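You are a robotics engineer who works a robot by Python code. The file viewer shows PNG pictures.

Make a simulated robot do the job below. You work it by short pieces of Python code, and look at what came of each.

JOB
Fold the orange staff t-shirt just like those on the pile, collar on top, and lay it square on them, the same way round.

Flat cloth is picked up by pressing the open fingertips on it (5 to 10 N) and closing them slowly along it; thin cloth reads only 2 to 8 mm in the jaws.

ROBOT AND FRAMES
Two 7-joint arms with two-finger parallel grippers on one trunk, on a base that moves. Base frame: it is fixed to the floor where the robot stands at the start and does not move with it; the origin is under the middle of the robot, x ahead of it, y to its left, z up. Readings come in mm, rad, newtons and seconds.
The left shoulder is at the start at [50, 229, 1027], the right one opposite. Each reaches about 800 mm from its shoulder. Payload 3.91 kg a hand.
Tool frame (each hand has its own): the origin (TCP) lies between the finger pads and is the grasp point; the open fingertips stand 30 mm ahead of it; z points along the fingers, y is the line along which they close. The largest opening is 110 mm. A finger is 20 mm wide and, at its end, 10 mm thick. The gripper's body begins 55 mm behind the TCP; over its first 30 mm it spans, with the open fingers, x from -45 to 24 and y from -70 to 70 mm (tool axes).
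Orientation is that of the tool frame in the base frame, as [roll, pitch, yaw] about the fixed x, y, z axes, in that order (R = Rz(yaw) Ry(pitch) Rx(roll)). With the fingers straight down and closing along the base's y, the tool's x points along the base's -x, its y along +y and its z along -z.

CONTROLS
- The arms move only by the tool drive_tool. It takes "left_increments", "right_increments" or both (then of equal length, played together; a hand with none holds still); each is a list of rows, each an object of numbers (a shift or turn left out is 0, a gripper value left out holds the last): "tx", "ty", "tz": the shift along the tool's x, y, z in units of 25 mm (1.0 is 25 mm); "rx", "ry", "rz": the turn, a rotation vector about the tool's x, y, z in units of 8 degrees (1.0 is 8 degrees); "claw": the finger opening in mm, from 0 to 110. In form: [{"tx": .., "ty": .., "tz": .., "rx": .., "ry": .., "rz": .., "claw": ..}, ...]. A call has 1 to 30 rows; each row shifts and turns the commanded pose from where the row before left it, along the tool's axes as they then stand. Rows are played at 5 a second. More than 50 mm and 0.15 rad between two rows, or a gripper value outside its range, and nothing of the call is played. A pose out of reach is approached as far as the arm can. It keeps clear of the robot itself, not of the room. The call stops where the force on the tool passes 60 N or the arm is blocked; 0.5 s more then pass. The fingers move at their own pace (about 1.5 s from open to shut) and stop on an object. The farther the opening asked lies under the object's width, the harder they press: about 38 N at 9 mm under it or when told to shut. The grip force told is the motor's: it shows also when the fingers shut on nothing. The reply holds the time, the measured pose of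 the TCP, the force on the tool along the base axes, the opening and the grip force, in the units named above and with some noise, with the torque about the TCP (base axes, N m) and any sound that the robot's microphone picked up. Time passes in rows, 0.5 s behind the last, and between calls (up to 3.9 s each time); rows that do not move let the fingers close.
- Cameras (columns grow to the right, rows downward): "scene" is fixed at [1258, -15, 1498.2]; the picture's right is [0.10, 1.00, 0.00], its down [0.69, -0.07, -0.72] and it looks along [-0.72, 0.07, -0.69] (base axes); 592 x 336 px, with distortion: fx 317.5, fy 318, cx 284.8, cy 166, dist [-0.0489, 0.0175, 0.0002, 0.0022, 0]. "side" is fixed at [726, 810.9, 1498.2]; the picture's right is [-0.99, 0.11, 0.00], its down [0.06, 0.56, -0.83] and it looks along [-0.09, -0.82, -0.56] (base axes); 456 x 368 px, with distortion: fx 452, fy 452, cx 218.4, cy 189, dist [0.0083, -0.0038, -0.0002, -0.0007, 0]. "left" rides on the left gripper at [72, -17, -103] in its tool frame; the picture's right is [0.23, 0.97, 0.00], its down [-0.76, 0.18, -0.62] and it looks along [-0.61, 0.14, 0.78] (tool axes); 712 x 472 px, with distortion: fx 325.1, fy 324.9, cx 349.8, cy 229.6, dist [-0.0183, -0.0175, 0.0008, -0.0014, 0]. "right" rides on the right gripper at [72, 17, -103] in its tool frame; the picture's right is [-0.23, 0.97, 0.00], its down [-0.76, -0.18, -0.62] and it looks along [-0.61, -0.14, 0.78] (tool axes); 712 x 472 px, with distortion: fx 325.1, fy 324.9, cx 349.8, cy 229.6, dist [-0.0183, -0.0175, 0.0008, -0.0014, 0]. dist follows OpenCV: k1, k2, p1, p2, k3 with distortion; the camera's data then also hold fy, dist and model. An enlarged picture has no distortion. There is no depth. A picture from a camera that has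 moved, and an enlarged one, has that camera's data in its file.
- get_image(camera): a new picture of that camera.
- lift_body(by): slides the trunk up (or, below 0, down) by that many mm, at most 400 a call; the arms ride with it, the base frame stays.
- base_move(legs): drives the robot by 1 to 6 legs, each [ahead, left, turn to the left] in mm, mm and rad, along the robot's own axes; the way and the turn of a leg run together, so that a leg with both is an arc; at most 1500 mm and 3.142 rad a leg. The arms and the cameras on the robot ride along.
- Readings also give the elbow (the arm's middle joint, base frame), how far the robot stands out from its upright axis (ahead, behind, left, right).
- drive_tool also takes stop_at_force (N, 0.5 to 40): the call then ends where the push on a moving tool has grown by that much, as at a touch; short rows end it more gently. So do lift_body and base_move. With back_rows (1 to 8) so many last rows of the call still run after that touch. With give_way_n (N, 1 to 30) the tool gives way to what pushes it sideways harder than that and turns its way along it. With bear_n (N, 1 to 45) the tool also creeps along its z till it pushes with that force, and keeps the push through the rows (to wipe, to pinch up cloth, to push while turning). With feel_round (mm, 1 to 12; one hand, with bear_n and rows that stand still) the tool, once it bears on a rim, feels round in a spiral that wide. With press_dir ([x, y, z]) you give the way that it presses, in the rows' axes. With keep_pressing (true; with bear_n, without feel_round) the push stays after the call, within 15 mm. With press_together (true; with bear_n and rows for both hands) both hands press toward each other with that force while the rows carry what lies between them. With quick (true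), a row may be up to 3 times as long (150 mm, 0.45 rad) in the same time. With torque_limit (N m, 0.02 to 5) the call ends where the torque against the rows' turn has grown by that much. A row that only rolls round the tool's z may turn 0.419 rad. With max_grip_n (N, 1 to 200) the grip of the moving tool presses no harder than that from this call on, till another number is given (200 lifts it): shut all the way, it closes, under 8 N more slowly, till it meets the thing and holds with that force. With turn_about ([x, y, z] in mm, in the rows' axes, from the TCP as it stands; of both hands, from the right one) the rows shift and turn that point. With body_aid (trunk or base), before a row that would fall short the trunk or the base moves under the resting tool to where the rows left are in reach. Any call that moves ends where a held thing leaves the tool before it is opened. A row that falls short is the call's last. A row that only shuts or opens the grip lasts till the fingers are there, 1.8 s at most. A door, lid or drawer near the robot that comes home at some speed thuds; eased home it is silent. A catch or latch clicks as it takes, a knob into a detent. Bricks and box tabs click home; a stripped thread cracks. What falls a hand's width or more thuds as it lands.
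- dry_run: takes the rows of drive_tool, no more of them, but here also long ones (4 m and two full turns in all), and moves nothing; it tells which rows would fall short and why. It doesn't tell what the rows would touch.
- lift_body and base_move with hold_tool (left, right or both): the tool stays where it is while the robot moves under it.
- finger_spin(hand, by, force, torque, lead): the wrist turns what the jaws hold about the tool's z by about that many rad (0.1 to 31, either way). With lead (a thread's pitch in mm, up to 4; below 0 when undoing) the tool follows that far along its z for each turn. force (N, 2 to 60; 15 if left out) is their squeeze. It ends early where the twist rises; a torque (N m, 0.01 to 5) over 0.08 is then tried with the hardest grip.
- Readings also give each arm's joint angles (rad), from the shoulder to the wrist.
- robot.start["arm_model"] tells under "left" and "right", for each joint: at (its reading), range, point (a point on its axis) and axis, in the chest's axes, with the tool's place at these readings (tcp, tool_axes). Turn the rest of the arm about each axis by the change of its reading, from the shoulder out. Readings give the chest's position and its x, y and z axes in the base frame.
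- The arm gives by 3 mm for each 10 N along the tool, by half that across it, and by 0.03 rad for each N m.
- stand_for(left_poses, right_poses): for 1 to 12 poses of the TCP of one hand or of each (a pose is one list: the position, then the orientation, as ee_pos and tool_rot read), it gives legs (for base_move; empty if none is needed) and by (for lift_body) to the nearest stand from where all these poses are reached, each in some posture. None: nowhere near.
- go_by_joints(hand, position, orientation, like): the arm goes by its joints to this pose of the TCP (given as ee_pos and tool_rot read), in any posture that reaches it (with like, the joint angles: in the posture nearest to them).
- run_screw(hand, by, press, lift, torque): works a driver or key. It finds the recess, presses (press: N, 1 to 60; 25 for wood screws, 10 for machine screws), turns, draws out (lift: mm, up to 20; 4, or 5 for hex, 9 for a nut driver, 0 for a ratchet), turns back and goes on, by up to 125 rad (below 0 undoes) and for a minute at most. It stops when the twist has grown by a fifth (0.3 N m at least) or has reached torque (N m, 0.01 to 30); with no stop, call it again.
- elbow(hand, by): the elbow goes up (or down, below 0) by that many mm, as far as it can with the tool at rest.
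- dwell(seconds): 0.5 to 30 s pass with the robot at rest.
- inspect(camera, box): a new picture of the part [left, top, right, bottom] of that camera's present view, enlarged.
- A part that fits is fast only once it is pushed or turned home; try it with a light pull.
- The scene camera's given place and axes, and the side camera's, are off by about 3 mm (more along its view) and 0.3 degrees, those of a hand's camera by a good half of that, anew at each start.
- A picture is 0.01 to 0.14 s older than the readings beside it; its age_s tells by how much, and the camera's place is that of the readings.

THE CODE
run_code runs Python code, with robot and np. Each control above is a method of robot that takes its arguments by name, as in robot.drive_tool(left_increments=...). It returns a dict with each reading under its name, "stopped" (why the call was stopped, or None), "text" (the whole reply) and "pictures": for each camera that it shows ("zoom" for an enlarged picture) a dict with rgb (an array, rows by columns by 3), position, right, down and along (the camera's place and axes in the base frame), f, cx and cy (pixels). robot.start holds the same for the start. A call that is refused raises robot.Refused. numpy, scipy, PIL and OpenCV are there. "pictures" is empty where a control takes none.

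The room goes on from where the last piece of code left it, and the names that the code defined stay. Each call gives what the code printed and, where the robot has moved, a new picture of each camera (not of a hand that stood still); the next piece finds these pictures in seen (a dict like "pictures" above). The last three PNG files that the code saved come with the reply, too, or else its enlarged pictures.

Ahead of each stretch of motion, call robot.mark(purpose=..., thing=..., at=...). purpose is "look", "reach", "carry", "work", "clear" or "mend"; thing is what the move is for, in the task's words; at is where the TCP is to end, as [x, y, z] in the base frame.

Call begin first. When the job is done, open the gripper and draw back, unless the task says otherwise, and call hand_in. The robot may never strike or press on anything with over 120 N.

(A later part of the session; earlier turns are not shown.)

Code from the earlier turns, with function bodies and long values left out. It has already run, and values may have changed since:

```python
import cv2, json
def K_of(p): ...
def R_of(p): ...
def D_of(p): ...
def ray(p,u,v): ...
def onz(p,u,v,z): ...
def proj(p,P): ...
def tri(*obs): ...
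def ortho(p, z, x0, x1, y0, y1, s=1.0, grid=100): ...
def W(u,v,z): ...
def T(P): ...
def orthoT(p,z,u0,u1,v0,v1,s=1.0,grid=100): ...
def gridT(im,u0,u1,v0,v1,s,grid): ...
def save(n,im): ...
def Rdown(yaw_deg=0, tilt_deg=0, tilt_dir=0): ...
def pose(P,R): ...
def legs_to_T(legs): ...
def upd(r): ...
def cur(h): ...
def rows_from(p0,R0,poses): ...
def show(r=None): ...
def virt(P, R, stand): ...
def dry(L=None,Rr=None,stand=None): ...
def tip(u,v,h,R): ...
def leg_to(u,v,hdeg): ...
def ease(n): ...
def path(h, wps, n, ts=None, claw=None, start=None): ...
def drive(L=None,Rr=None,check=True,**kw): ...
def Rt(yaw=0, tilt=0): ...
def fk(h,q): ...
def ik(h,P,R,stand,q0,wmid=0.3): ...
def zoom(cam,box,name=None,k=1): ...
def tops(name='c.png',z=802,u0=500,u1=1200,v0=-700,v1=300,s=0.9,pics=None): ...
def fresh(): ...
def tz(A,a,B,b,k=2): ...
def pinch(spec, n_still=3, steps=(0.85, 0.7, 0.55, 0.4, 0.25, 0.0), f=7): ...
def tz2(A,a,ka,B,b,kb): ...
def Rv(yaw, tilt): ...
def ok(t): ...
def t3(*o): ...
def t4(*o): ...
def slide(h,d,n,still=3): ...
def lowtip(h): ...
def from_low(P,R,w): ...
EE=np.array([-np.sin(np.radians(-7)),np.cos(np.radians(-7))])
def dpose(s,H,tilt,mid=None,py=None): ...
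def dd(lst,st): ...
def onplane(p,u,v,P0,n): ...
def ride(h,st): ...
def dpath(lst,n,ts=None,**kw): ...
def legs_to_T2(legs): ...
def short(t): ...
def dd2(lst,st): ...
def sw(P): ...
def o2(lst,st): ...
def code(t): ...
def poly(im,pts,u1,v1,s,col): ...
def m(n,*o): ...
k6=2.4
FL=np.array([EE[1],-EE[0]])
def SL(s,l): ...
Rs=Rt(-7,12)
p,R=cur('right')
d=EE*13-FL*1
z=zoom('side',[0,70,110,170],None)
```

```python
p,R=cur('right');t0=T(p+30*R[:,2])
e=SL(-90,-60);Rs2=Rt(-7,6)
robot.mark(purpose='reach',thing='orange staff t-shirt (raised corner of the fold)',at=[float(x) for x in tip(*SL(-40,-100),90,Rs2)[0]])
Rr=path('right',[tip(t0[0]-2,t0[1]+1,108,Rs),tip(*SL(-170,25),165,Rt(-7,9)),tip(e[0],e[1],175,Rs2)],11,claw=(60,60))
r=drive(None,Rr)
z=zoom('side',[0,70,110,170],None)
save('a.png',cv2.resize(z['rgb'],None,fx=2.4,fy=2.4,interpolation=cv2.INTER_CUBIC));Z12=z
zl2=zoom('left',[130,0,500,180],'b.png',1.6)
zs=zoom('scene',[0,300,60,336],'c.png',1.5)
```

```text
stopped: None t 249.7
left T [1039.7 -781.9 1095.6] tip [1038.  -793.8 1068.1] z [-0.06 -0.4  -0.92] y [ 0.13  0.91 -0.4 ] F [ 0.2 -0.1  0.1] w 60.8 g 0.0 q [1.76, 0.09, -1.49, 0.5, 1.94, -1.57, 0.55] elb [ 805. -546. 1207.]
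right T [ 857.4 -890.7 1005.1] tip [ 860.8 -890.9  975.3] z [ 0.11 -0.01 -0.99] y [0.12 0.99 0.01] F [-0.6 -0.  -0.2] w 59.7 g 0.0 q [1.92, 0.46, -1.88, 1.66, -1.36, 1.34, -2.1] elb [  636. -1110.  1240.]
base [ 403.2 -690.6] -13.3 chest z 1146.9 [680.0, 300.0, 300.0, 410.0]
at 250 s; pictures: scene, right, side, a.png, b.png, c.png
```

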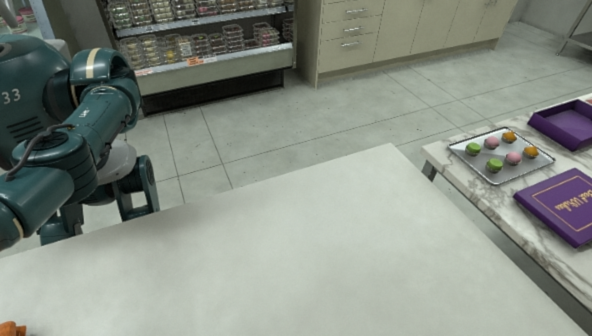

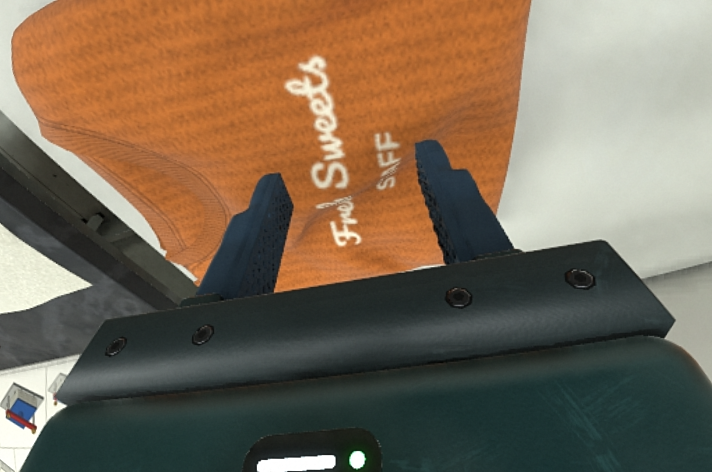

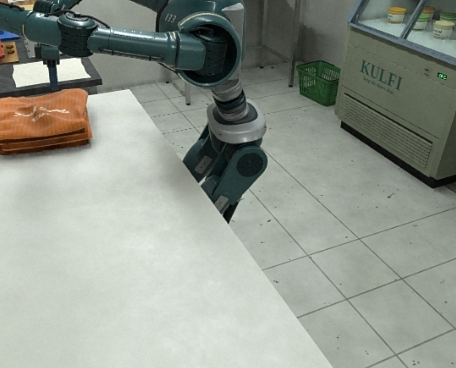

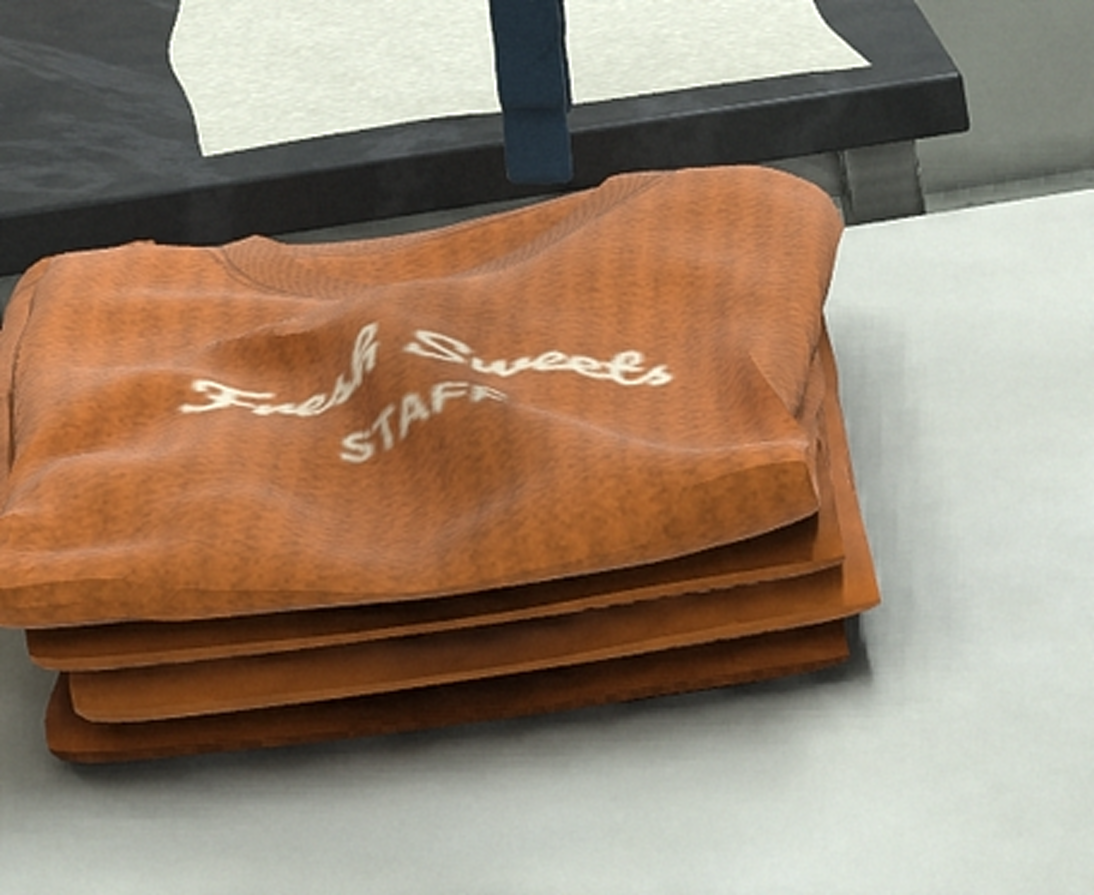

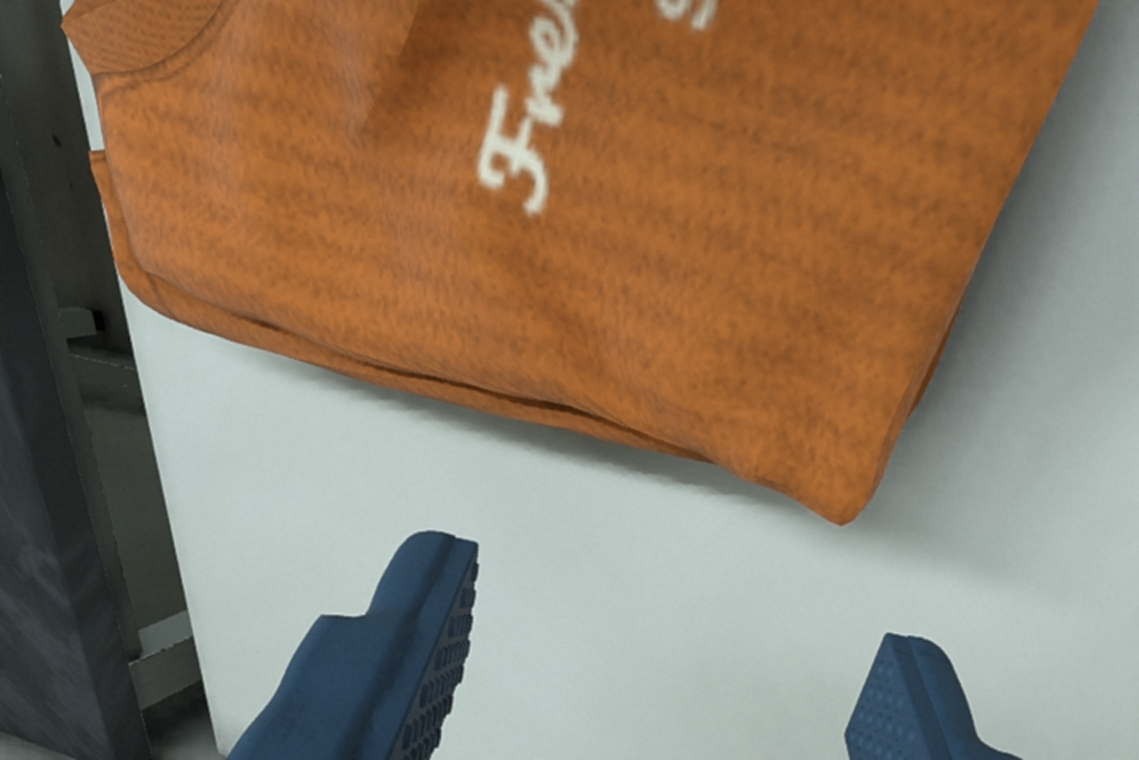

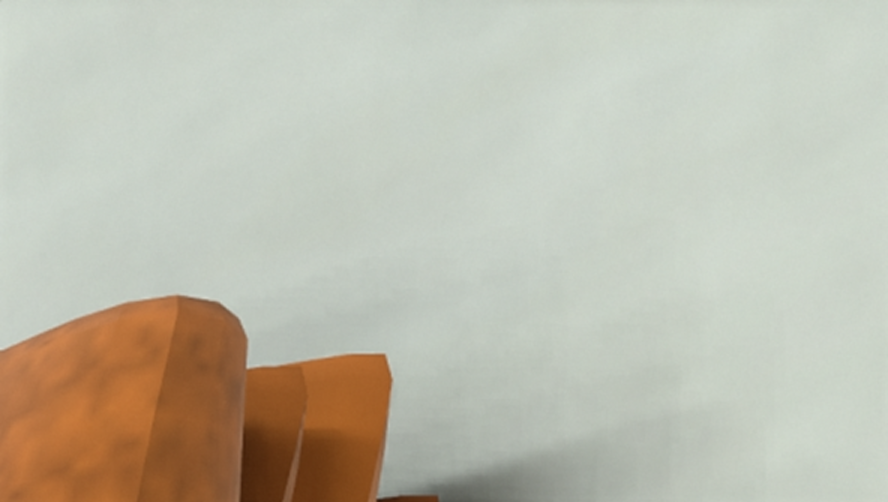

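```python
S5=dict(seen)
zr=zoom('right',[250,20,560,280],'a.png',1.8)
m('nose near top',(Z12,806,459,k6),(zs,178,296,1.5))
m('nose near low',(Z12,818,513,k6),(zs,247,340,1.5))
m('s end',(Z12,670,378,k6),(S5['right'],317,57,1))
m('last F',(Z12,503,392,k6),(S5['right'],376,133,1))
m('S of STAFF',(Z12,345,460,k6),(S5['right'],394,188,1))
m('h top',(Z12,376,326,k6),(S5['right'],317,203,1))
m('F foot',(Z12,182,411,k6),(zl2,532,212,1.6))
m('near shoulder',(Z12,835,205,k6),(S5['right'],14,30,1))
m('collar near',(Z12,610,178,k6),(S5['right'],42,135,1))
m('collar far',(Z12,255,235,k6),(zl2,63,25,1.6))
m('far shoulder',(Z12,50,258,k6),(zl2,140,270,1.6))
m('hem far',(Z12,15,285,k6),(zl2,150,308,1.6))
```

```text
nose near top [ 802.7 -778.5  885.6] [0.8, 0.8] [14.6, -131.1]
nose near low [ 800.9 -781.3  864.2] [1.9, 1.9] [11.6, -132.5]
s end [ 835.1 -900.6  870.4] [0.7, 0.7] [-102.6, -84.0]
last F [ 893.7 -879.6  884.4] [0.4, 0.4] [-74.6, -28.4]
S of STAFF [ 953.6 -880.1  870.9] [3.8, 3.8] [-67.8, 31.1]
h top [ 931.1 -942.7  891.9] [1.7, 1.7] [-132.7, 16.4]
F foot [1000.5 -933.8  873.5] [0.6, 0.6] [-115.4, 84.2]
near shoulder [  744.5 -1084.9   854.5] [0.2, 0.2] [-296.6, -151.5]
collar near [  818.4 -1140.4   855.7] [8.5, 8.5] [-342.7, -71.4]
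collar far [  965.8 -1151.2   853. ] [0.9, 0.9] [-335.4, 76.2]
far shoulder [ 1041.9 -1118.6   868.1] [0.3, 0.3] [-293.8, 147.8]
hem far [ 1058.6 -1132.6   854.2] [0.9, 0.9] [-305.6, 166.1]
at 250 s; pictures: a.png
```

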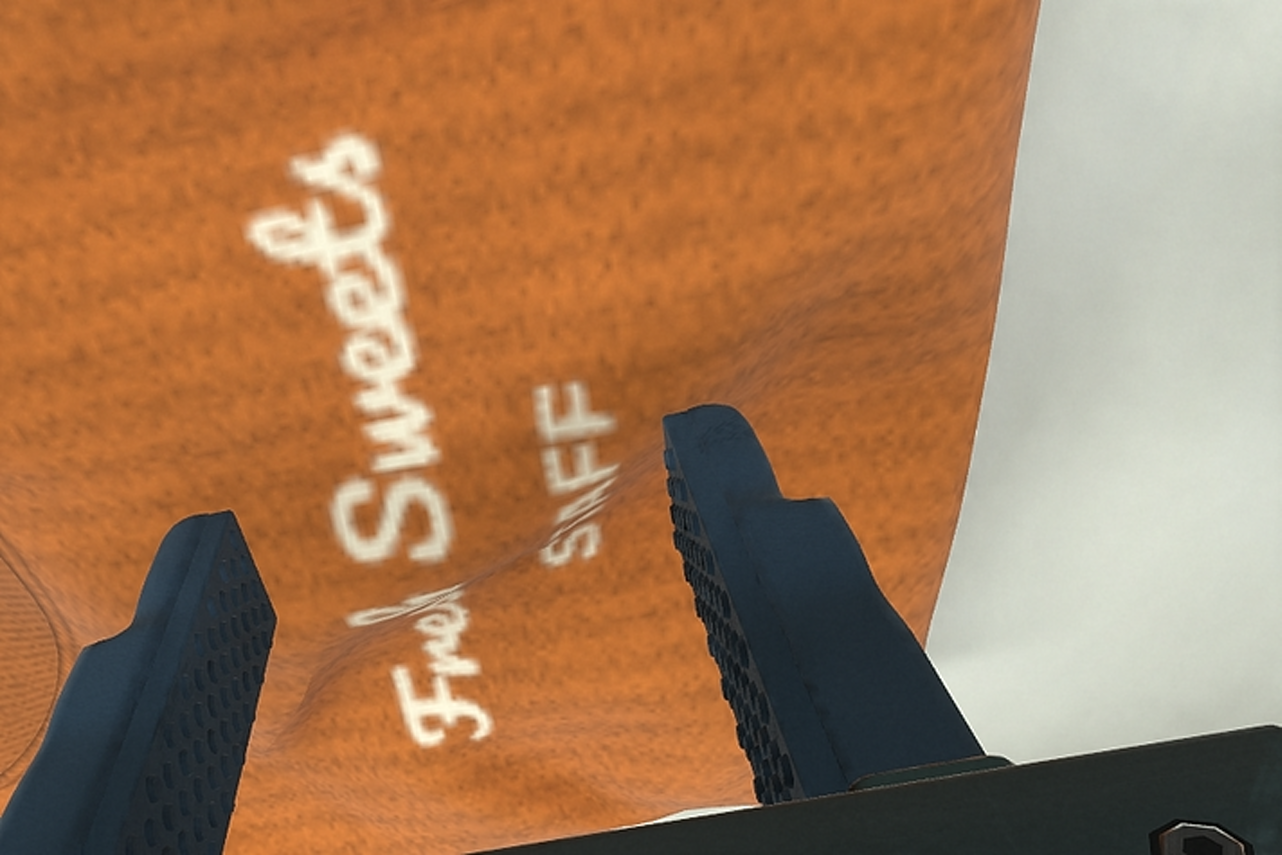

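```python
c=SL(-82,66);c2=SL(-75,84)
Rr=path('right',[tip(*SL(-85,35),140,Rt(-7,10)),tip(c[0],c[1],84,Rs)],8,claw=(60,60))
test=Rr+[(*tip(c[0],c[1],60,Rs),60),(*tip(c2[0],c2[1],60,Rs),60),(*tip(c2[0],c2[1],100,Rs),60)]
t=robot.dry_run(right_increments=rows_from(*cur('right'),test))['text'];print(t[:400])
if 'every row' in t:
    robot.mark(purpose='work',thing='orange staff t-shirt (smooth out the ridge)',at=[float(x) for x in tip(c2[0],c2[1],67,Rs)[0]])
    r=drive(None,Rr)
    hs=[79,75,72,70,68.5,67,65.5,64,62.5,61,59.5,58,56.5,55]
    r=drive(None,[(*tip(c[0],c[1],h,Rs),None) for h in hs],stop_at_force=1.5)
    z=zoom('side',[0,70,110,170],None)
    save('a.png',cv2.resize(z['rgb'],None,fx=2.4,fy=2.4,interpolation=cv2.INTER_CUBIC));Z13=z
```

```text
every row is in reach
stopped: None t 251.8
left T [1039.8 -781.8 1095.7] tip [1038.  -793.7 1068.2] z [-0.06 -0.4  -0.92] y [ 0.13  0.91 -0.4 ] F [-0.1  0.3  0. ] w 60.8 g 0.0 q [1.76, 0.09, -1.49, 0.5, 1.94, -1.57, 0.55] elb [ 805. -546. 1207.]
right T [ 979.7 -896.6  913.9] tip [ 985.7 -897.5  884.5] z [ 0.2  -0.03 -0.98] y [ 0.12  0.99 -0.01] F [-0.5 -0.3  0.2] w 59.7 g 0.0 q [1.67, 0.19, -1.94, 1.07, -1.46, 1.17, -2.38] elb [  690. -1040.  1170.]
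base [ 403.2 -690.6] -13.3 chest z 1146.8 [680.0, 300.0, 300.0, 340.0]
stopped: stopped in row 6 (right hand): the force on the tool changed by as much as was asked; the commanded pose now lies on the row's line, as far along as the tool got t 253.5
left T [1039.7 -781.7 1095.6] tip [1037.9 -793.7 1068.1] z [-0.06 -0.4  -0.92] y [ 0.13  0.91 -0.4 ] F [0.1 0.2 0.2] w 60.8 g 0.1 q [1.76, 0.09, -1.49, 0.5, 1.94, -1.57, 0.55] elb [ 804. -546. 1206.]
right T [ 980.6 -898.3  901.7] tip [ 986.9 -898.9  872.4] z [ 0.21 -0.02 -0.98] y [0.12 0.99 0.  ] F [-0.4 -0.3  1.5] w 59.7 g 0.1 q [1.65, 0.2, -1.94, 1.08, -1.48, 1.14, -2.37] elb [  690. -1041.  1163.]
base [ 403.2 -690.6] -13.3 chest z 1146.8 [680.0, 300.0, 300.0, 340.0]
at 253 s; pictures: scene, right, side, a.png
```

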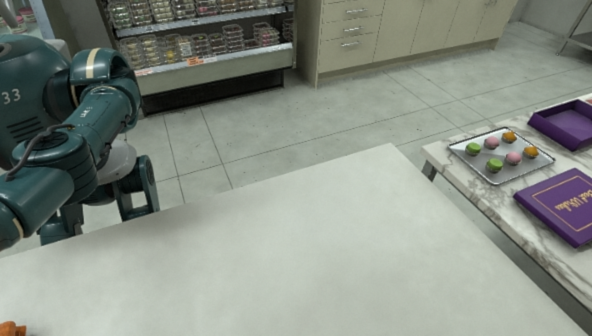

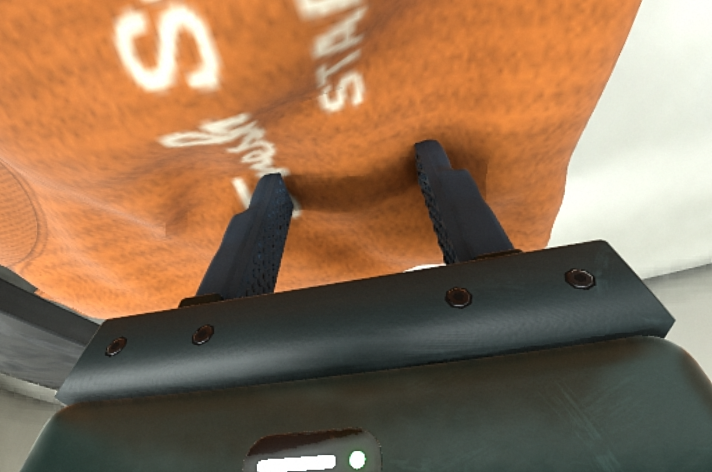

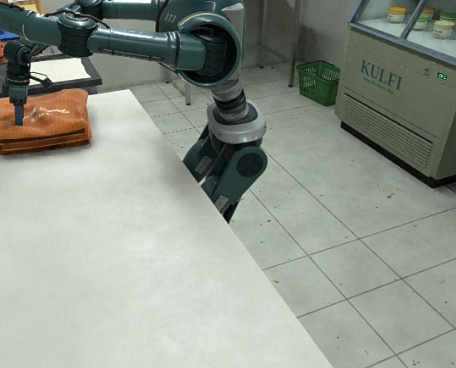

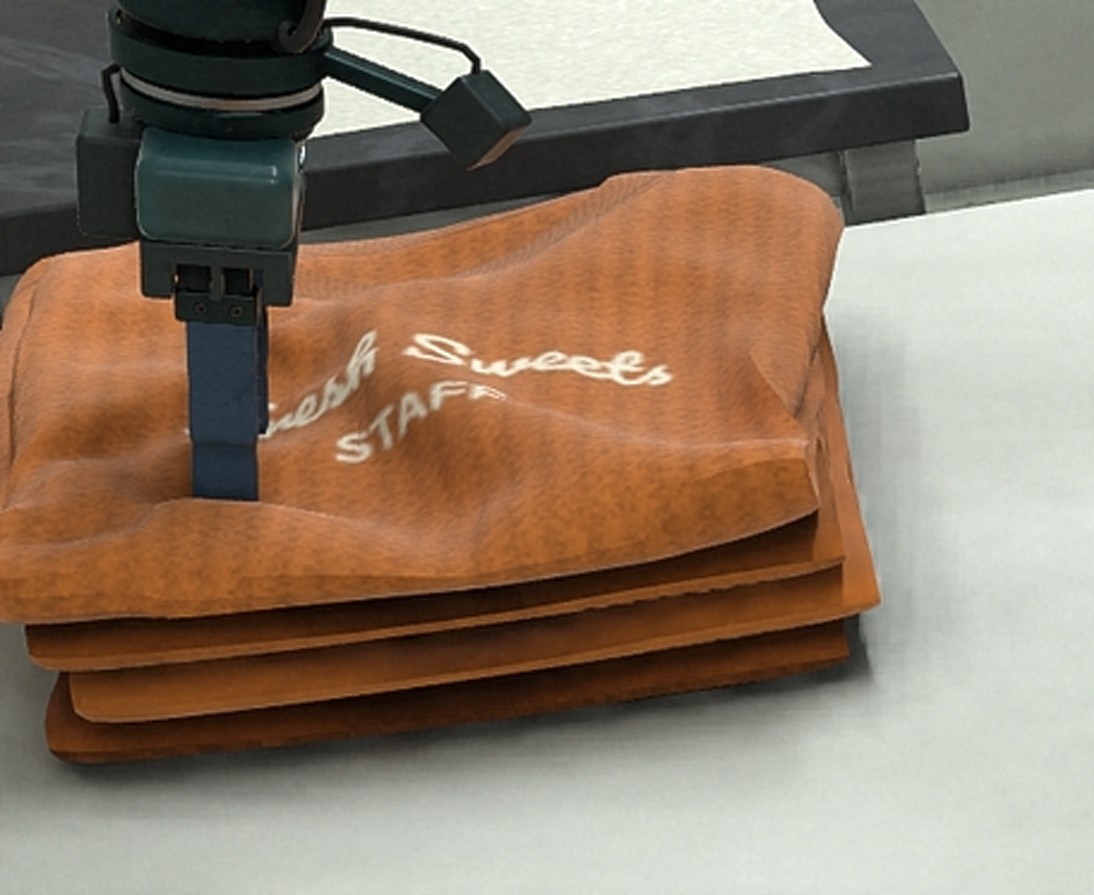

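```python
p,R=cur('right')
d=FL*17+EE*5
r=drive(None,[(p+W(*(d*t),-1.3*min(1,2.5*t)),R,None) for t in np.arange(1,6)/5])
z=zoom('side',[0,70,110,170],None)
save('a.png',cv2.resize(z['rgb'],None,fx=2.4,fy=2.4,interpolation=cv2.INTER_CUBIC));Z14=z
zl2=zoom('left',[130,0,500,180],'b.png',1.6)
```

```text
stopped: None t 254.8
left T [1039.4 -781.9 1095.8] tip [1037.7 -793.8 1068.3] z [-0.06 -0.4  -0.92] y [ 0.13  0.91 -0.4 ] F [-0.1  0.6  0.3] w 60.8 g 0.0 q [1.76, 0.09, -1.49, 0.5, 1.94, -1.57, 0.55] elb [ 804. -546. 1206.]
right T [ 997.4 -895.   900.9] tip [1003.7 -895.7  871.6] z [ 0.21 -0.02 -0.98] y [0.12 0.99 0.  ] F [-2.8 -1.   2.3] w 59.7 g 0.0 q [1.62, 0.13, -1.92, 0.94, -1.46, 1.16, -2.44] elb [  696. -1022.  1155.]
base [ 403.2 -690.6] -13.3 chest z 1146.8 [680.0, 300.0, 300.0, 320.0]
at 255 s; pictures: scene, right, side, a.png, b.png
```

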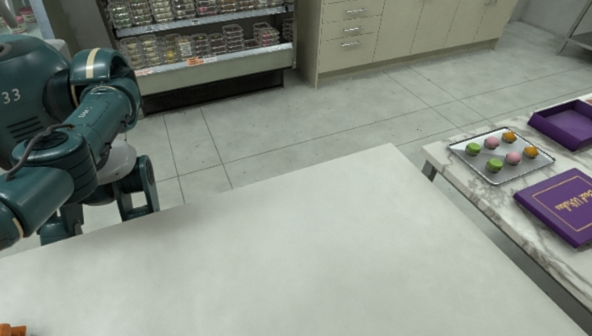

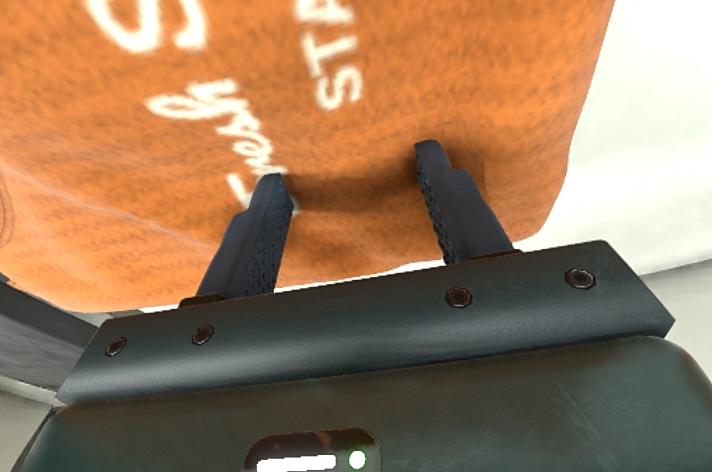

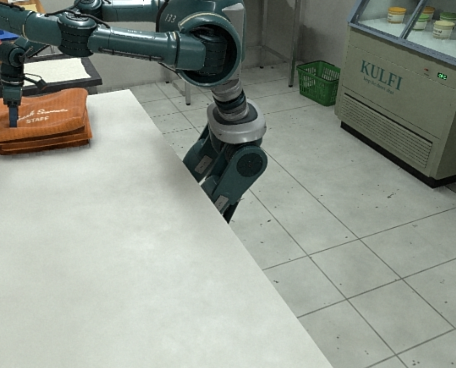

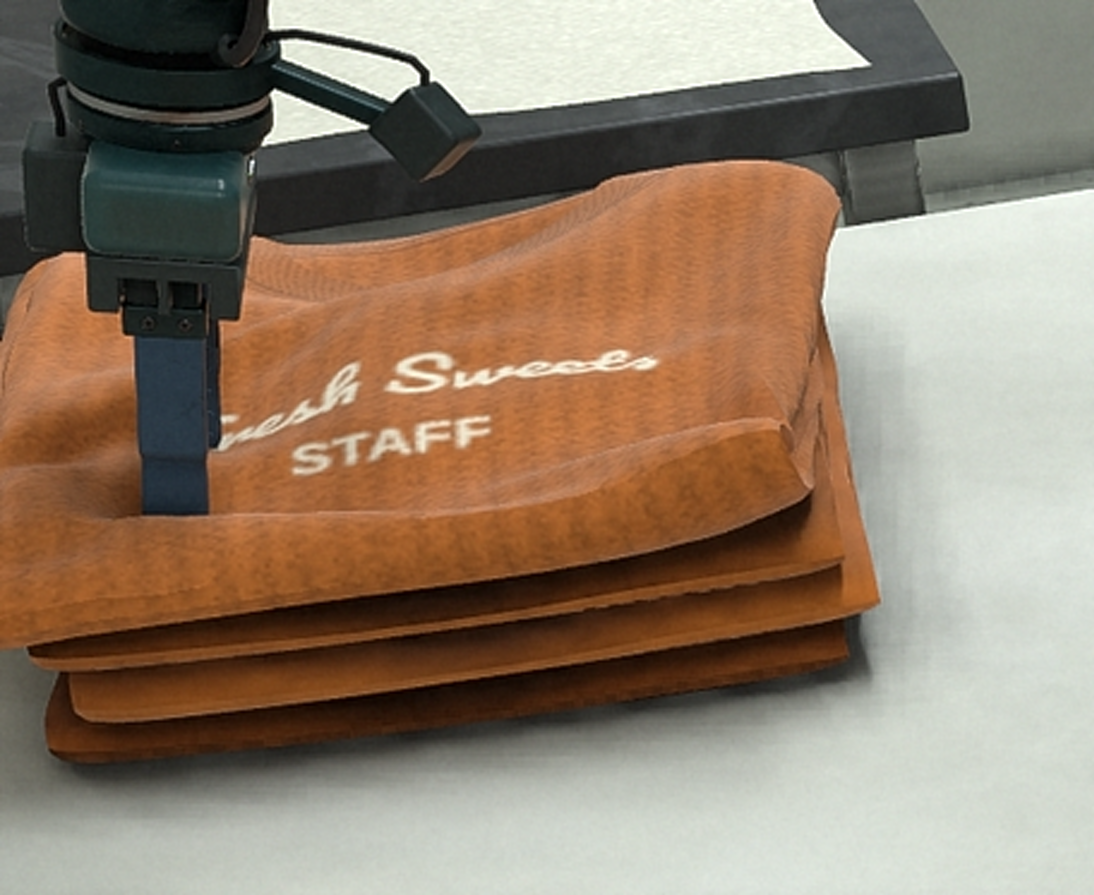

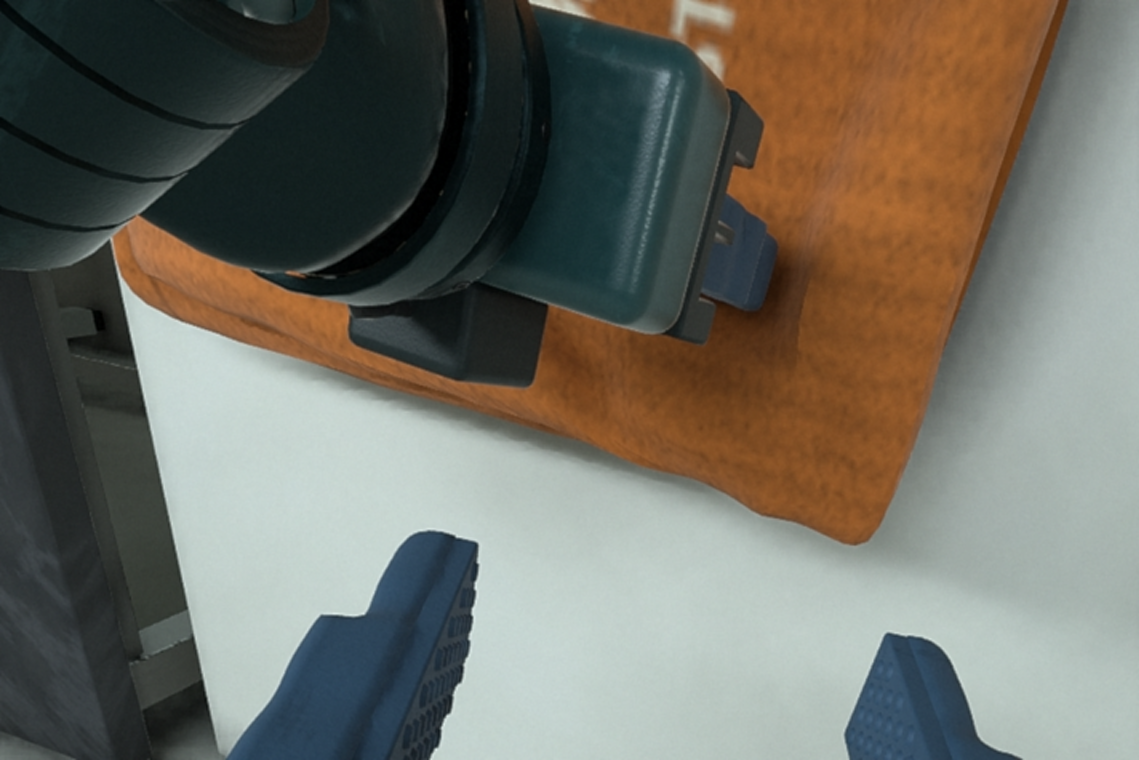

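```python
p,R=cur('right');t0=T(p+30*R[:,2])
b=t0[:2]-FL*5
e=SL(-35,-100);Rs2=Rt(-7,4)
robot.mark(purpose='reach',thing='orange staff t-shirt (turned-up corner of the fold)',at=[float(x) for x in tip(*e,100,Rs2)[0]])
A=[(p+W(*(-FL*2.5),0),R,None),(p+W(*(-FL*5),0.5),R,None)]
Rr=A+path('right',[tip(b[0]-6,b[1]+1,105,Rs),tip(*SL(-55,0),150,Rt(-7,8)),tip(e[0],e[1],140,Rs2)],11,claw=(60,60),start=A[-1][:2])
r=drive(None,Rr)
z=zoom('side',[0,70,110,170],None)
save('a.png',cv2.resize(z['rgb'],None,fx=2.4,fy=2.4,interpolation=cv2.INTER_CUBIC));Z15=z
zl2=zoom('left',[130,0,500,180],'b.png',1.6)
zs=zoom('scene',[0,300,60,336],'c.png',1.5)
```

```text
stopped: None t 258.0
left T [1039.7 -781.9 1095.6] tip [1038.  -793.8 1068.1] z [-0.06 -0.4  -0.92] y [ 0.13  0.91 -0.4 ] F [0.1 0.7 0.2] w 60.8 g 0.0 q [1.76, 0.09, -1.49, 0.5, 1.94, -1.57, 0.55] elb [ 804. -546. 1207.]
right T [ 826.2 -831.3  970.1] tip [ 828.3 -831.6  940.2] z [ 0.07 -0.01 -1.  ] y [ 0.13  0.99 -0.  ] F [-0.6  0.1  0.2] w 59.7 g 0.0 q [1.87, 0.34, -1.89, 1.74, -1.39, 1.3, -1.91] elb [  661. -1078.  1229.]
base [ 403.2 -690.6] -13.3 chest z 1147.3 [680.0, 300.0, 300.0, 370.0]
at 258 s; pictures: scene, right, side, a.png, b.png, c.png
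```

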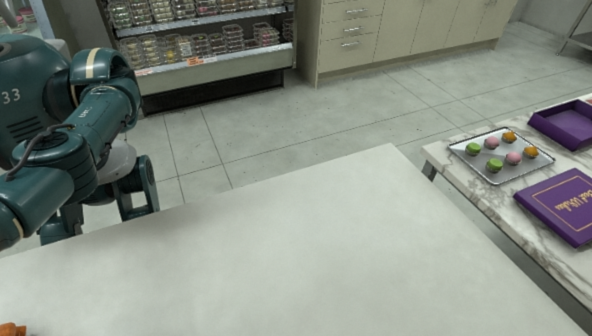

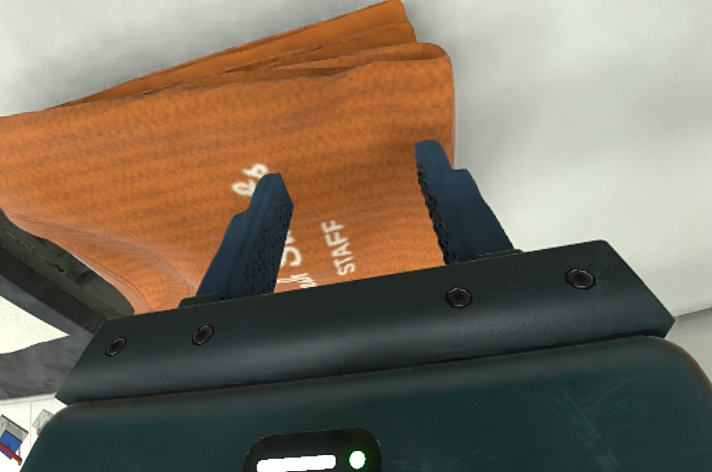

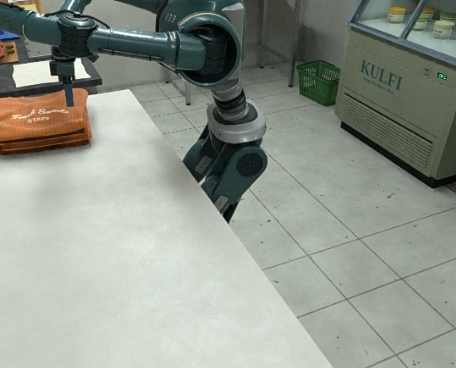

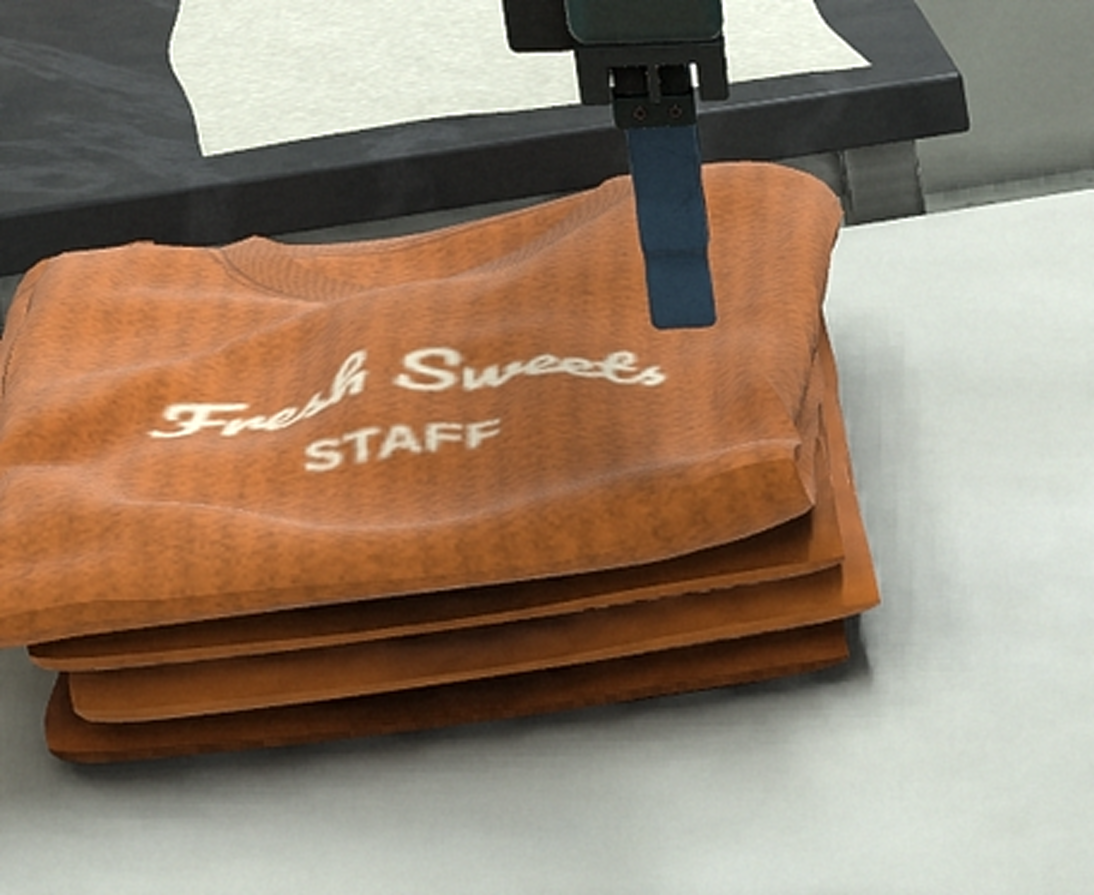

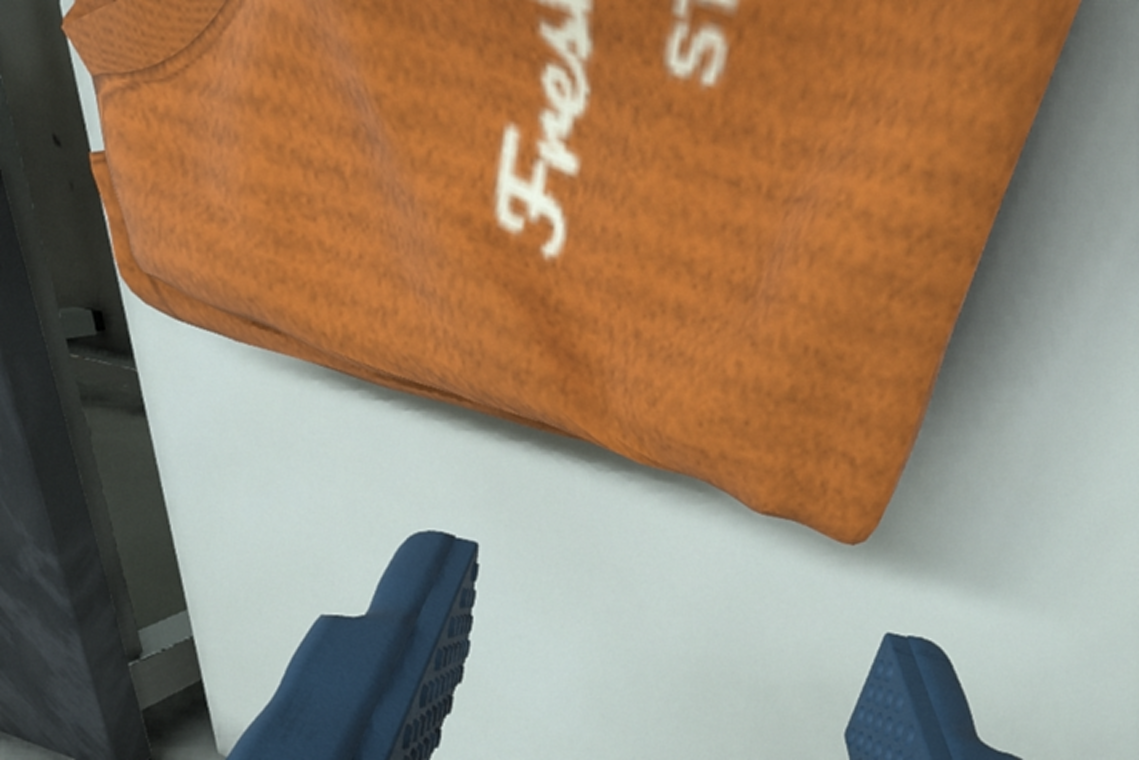

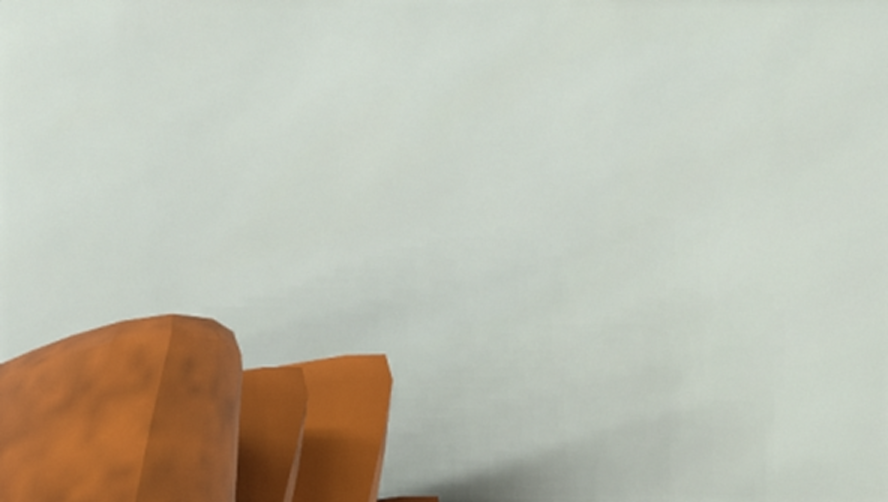

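```python
S6=dict(seen)
m('nose near top',(Z15,795,459,k6),(zs,172,315,1.5))
m('nose near low',(Z15,812,508,k6),(zs,241,350,1.5))
m('nose near',(Z15,795,459,k6),(S6['right'],447,58,1))
m('s end',(Z15,664,378,k6),(S6['right'],259,165,1))
m('last F',(Z15,500,421,k6),(S6['right'],322,224,1))
m('S of STAFF',(Z15,307,468,k6),(zl2,715,85,1.6))
m('F foot',(Z15,152,435,k6),(zl2,550,256,1.6))
m('far shoulder',(Z15,50,258,k6),(zl2,140,270,1.6))
m('pile NF',(Z15,843,562,k6),(S6['right'],411,24,1))
for zz in (865,875,885):
    P=T(onz(zl2,857/1.6,544/1.6,zz));print('nose far',zz,P.round(),sw(P))
for px in [(0,117),(60,105),(180,80),(260,65),(400,43)]:
    P=T(onz(S6['right'],*px,860));print('near edge',P.round(),sw(P))
for px in [(150,308),(400,385),(600,445),(760,512),(920,430),(1000,210),(1075,10)]:
    P=T(onz(zl2,px[0]/1.6,px[1]/1.6,865));print('far/fold edge',P.round(),sw(P))
z=zoom('side',[0,80,60,165],None);save('b.png',cv2.resize(z['rgb'],None,fx=2.4,fy=2.4,interpolation=cv2.INTER_CUBIC))
```

```text
nose near top [ 806.2 -777.9  886.7] [1.0, 1.0] [15.7, -127.7]
nose near low [ 803.  -780.7  866.4] [1.4, 1.4] [12.5, -130.5]
nose near [ 809.2 -770.9  889.8] [1.6, 1.6] [23.0, -125.5]
s end [ 838.2 -900.3  872. ] [2.0, 2.0] [-101.9, -81.0]
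last F [ 898.8 -879.   876.2] [3.2, 3.2] [-73.4, -23.4]
S of STAFF [ 962.5 -875.9  869.4] [1.1, 1.1] [-62.6, 39.4]
F foot [1012.6 -929.9  867.9] [0.3, 0.3] [-110.1, 95.7]
far shoulder [ 1041.9 -1118.6   868.1] [0.3, 0.3] [-293.8, 147.8]
pile NF [ 798.6 -779.8  843.7] [1.6, 1.6] [12.8, -135.0]
nose far 865 [1084. -808.  865.] (np.float64(19.9), np.float64(151.9))
nose far 875 [1081. -806.  875.] (np.float64(21.3), np.float64(148.3))
nose far 885 [1077. -804.  885.] (np.float64(22.7), np.float64(144.7))
near edge [  747. -1053.   860.] (np.float64(-264.5), np.float64(-152.6))
near edge [  759. -1005.   860.] (np.float64(-215.7), np.float64(-146.8))
near edge [ 776. -921.  860.] (np.float64(-130.3), np.float64(-140.1))
near edge [ 786. -871.  860.] (np.float64(-79.3), np.float64(-136.2))
near edge [ 804. -790.  860.] (np.float64(3.3), np.float64(-128.6))
far/fold edge [ 1057. -1121.   865.] (np.float64(-294.0), np.float64(162.8))
far/fold edge [1065. -996.  865.] (np.float64(-169.6), np.float64(156.1))
far/fold edge [1071. -909.  865.] (np.float64(-82.1), np.float64(150.8))
far/fold edge [1081. -844.  865.] (np.float64(-16.8), np.float64(153.3))
far/fold edge [1044. -796.  865.] (np.float64(27.1), np.float64(110.1))
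far/fold edge [ 982. -788.  865.] (np.float64(27.2), np.float64(48.3))
far/fold edge [ 938. -782.  865.] (np.float64(27.9), np.float64(3.6))
at 258 s; pictures: b.png
```

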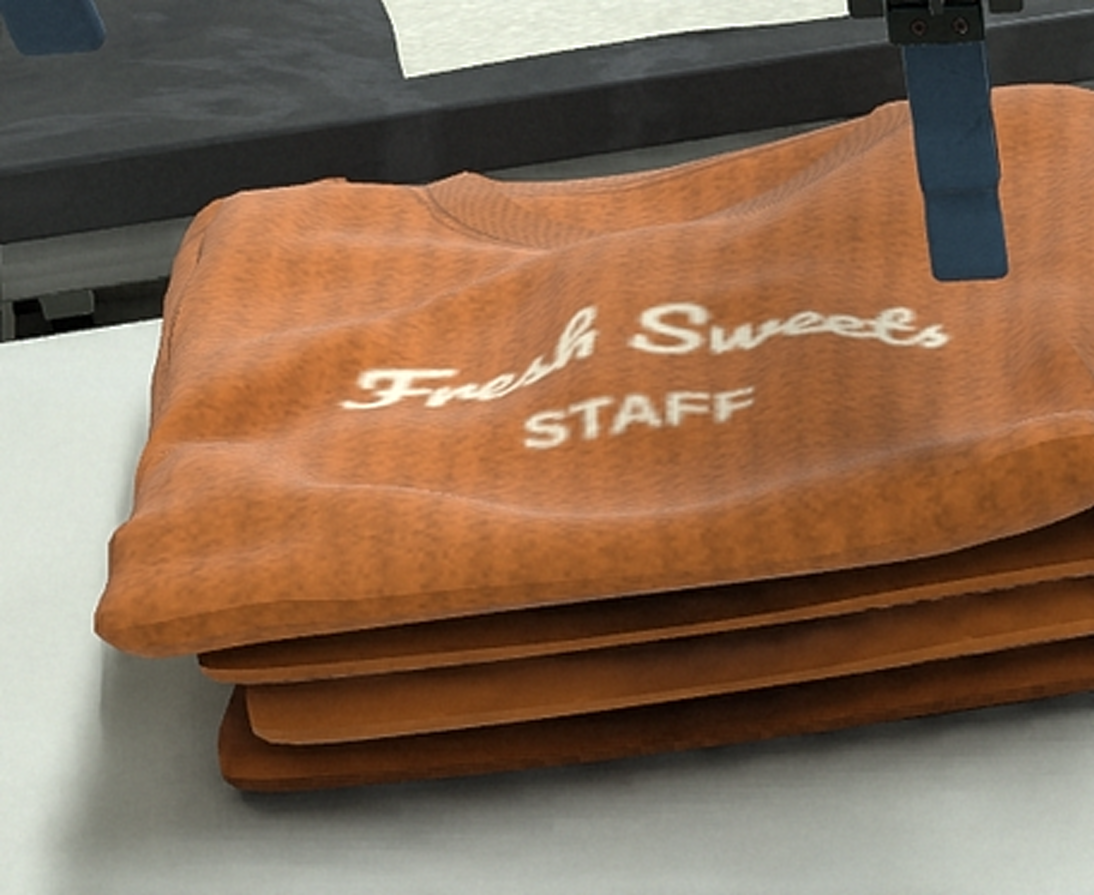

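```python
RL=cur('left')[1];RR=Rv(-7,10)
gl=tip(985,-735,290,RL);gr=tip(790,-800,275,RR)
robot.mark(purpose='clear',thing='orange staff t-shirt',at=[float(x) for x in gr[0]])
L=path('left',[gl],9,claw=(60,60));Rr=path('right',[gr],9,claw=(60,60))
r=drive(L,Rr)
z=zoom('side',[0,70,110,170],None)
save('a.png',cv2.resize(z['rgb'],None,fx=2.4,fy=2.4,interpolation=cv2.INTER_CUBIC));Z16=z
pr=robot.get_image(camera='right')['pictures']['right']
im=np.ascontiguousarray(orthoT(pr,868,700,1120,-1200,-740,s=2.0,grid=50));poly(im,[(797,-784),(1070,-815),(1034,-1126),(759,-1092)],1120,-740,2.0,(0,0,255))
save('b.png',im)
print(r['text'][-300:] if r else None)
```

```text
stopped: None t 260.3
left T [ 986.7 -723.1 1118.5] tip [ 985.1 -735.  1091. ] z [-0.05 -0.4  -0.92] y [ 0.13  0.91 -0.4 ] F [-0.1 -0.1  0.4] w 60.8 g 0.1 q [1.78, 0.46, -1.45, 1.12, 1.94, -1.55, 0.81] elb [ 805. -431. 1210.]
right T [ 790.6 -794.6 1105.7] tip [ 790.1 -799.6 1076.1] z [-0.02 -0.17 -0.99] y [ 0.12  0.98 -0.17] F [-0.9 -0.1 -0.4] w 59.7 g 0.1 q [2.11, 0.18, -1.73, 1.61, -1.1, 1.67, -1.89] elb [  651. -1027.  1302.]
base [ 403.2 -690.5] -13.3 chest z 1147.0 [620.0, 300.0, 410.0, 320.0]
 z of: [5.411, -1.222]
trunk travel left (down, up): [-367.0, 136.0]
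robot x, y, heading: [587.5, -542.4, 0.065]
stands out: [620.0, 300.0, 410.0, 320.0]
chest position: [590.2, -547.0, 1147.0]
chest axes: [[0.9979, 0.0648, -0.0001], [-0.0648, 0.9979, -0.0001], [0.0001, 0.0001, 1.0]]
stops so far: 2
at 260 s; pictures: scene, right, left, side, a.png, b.png
```

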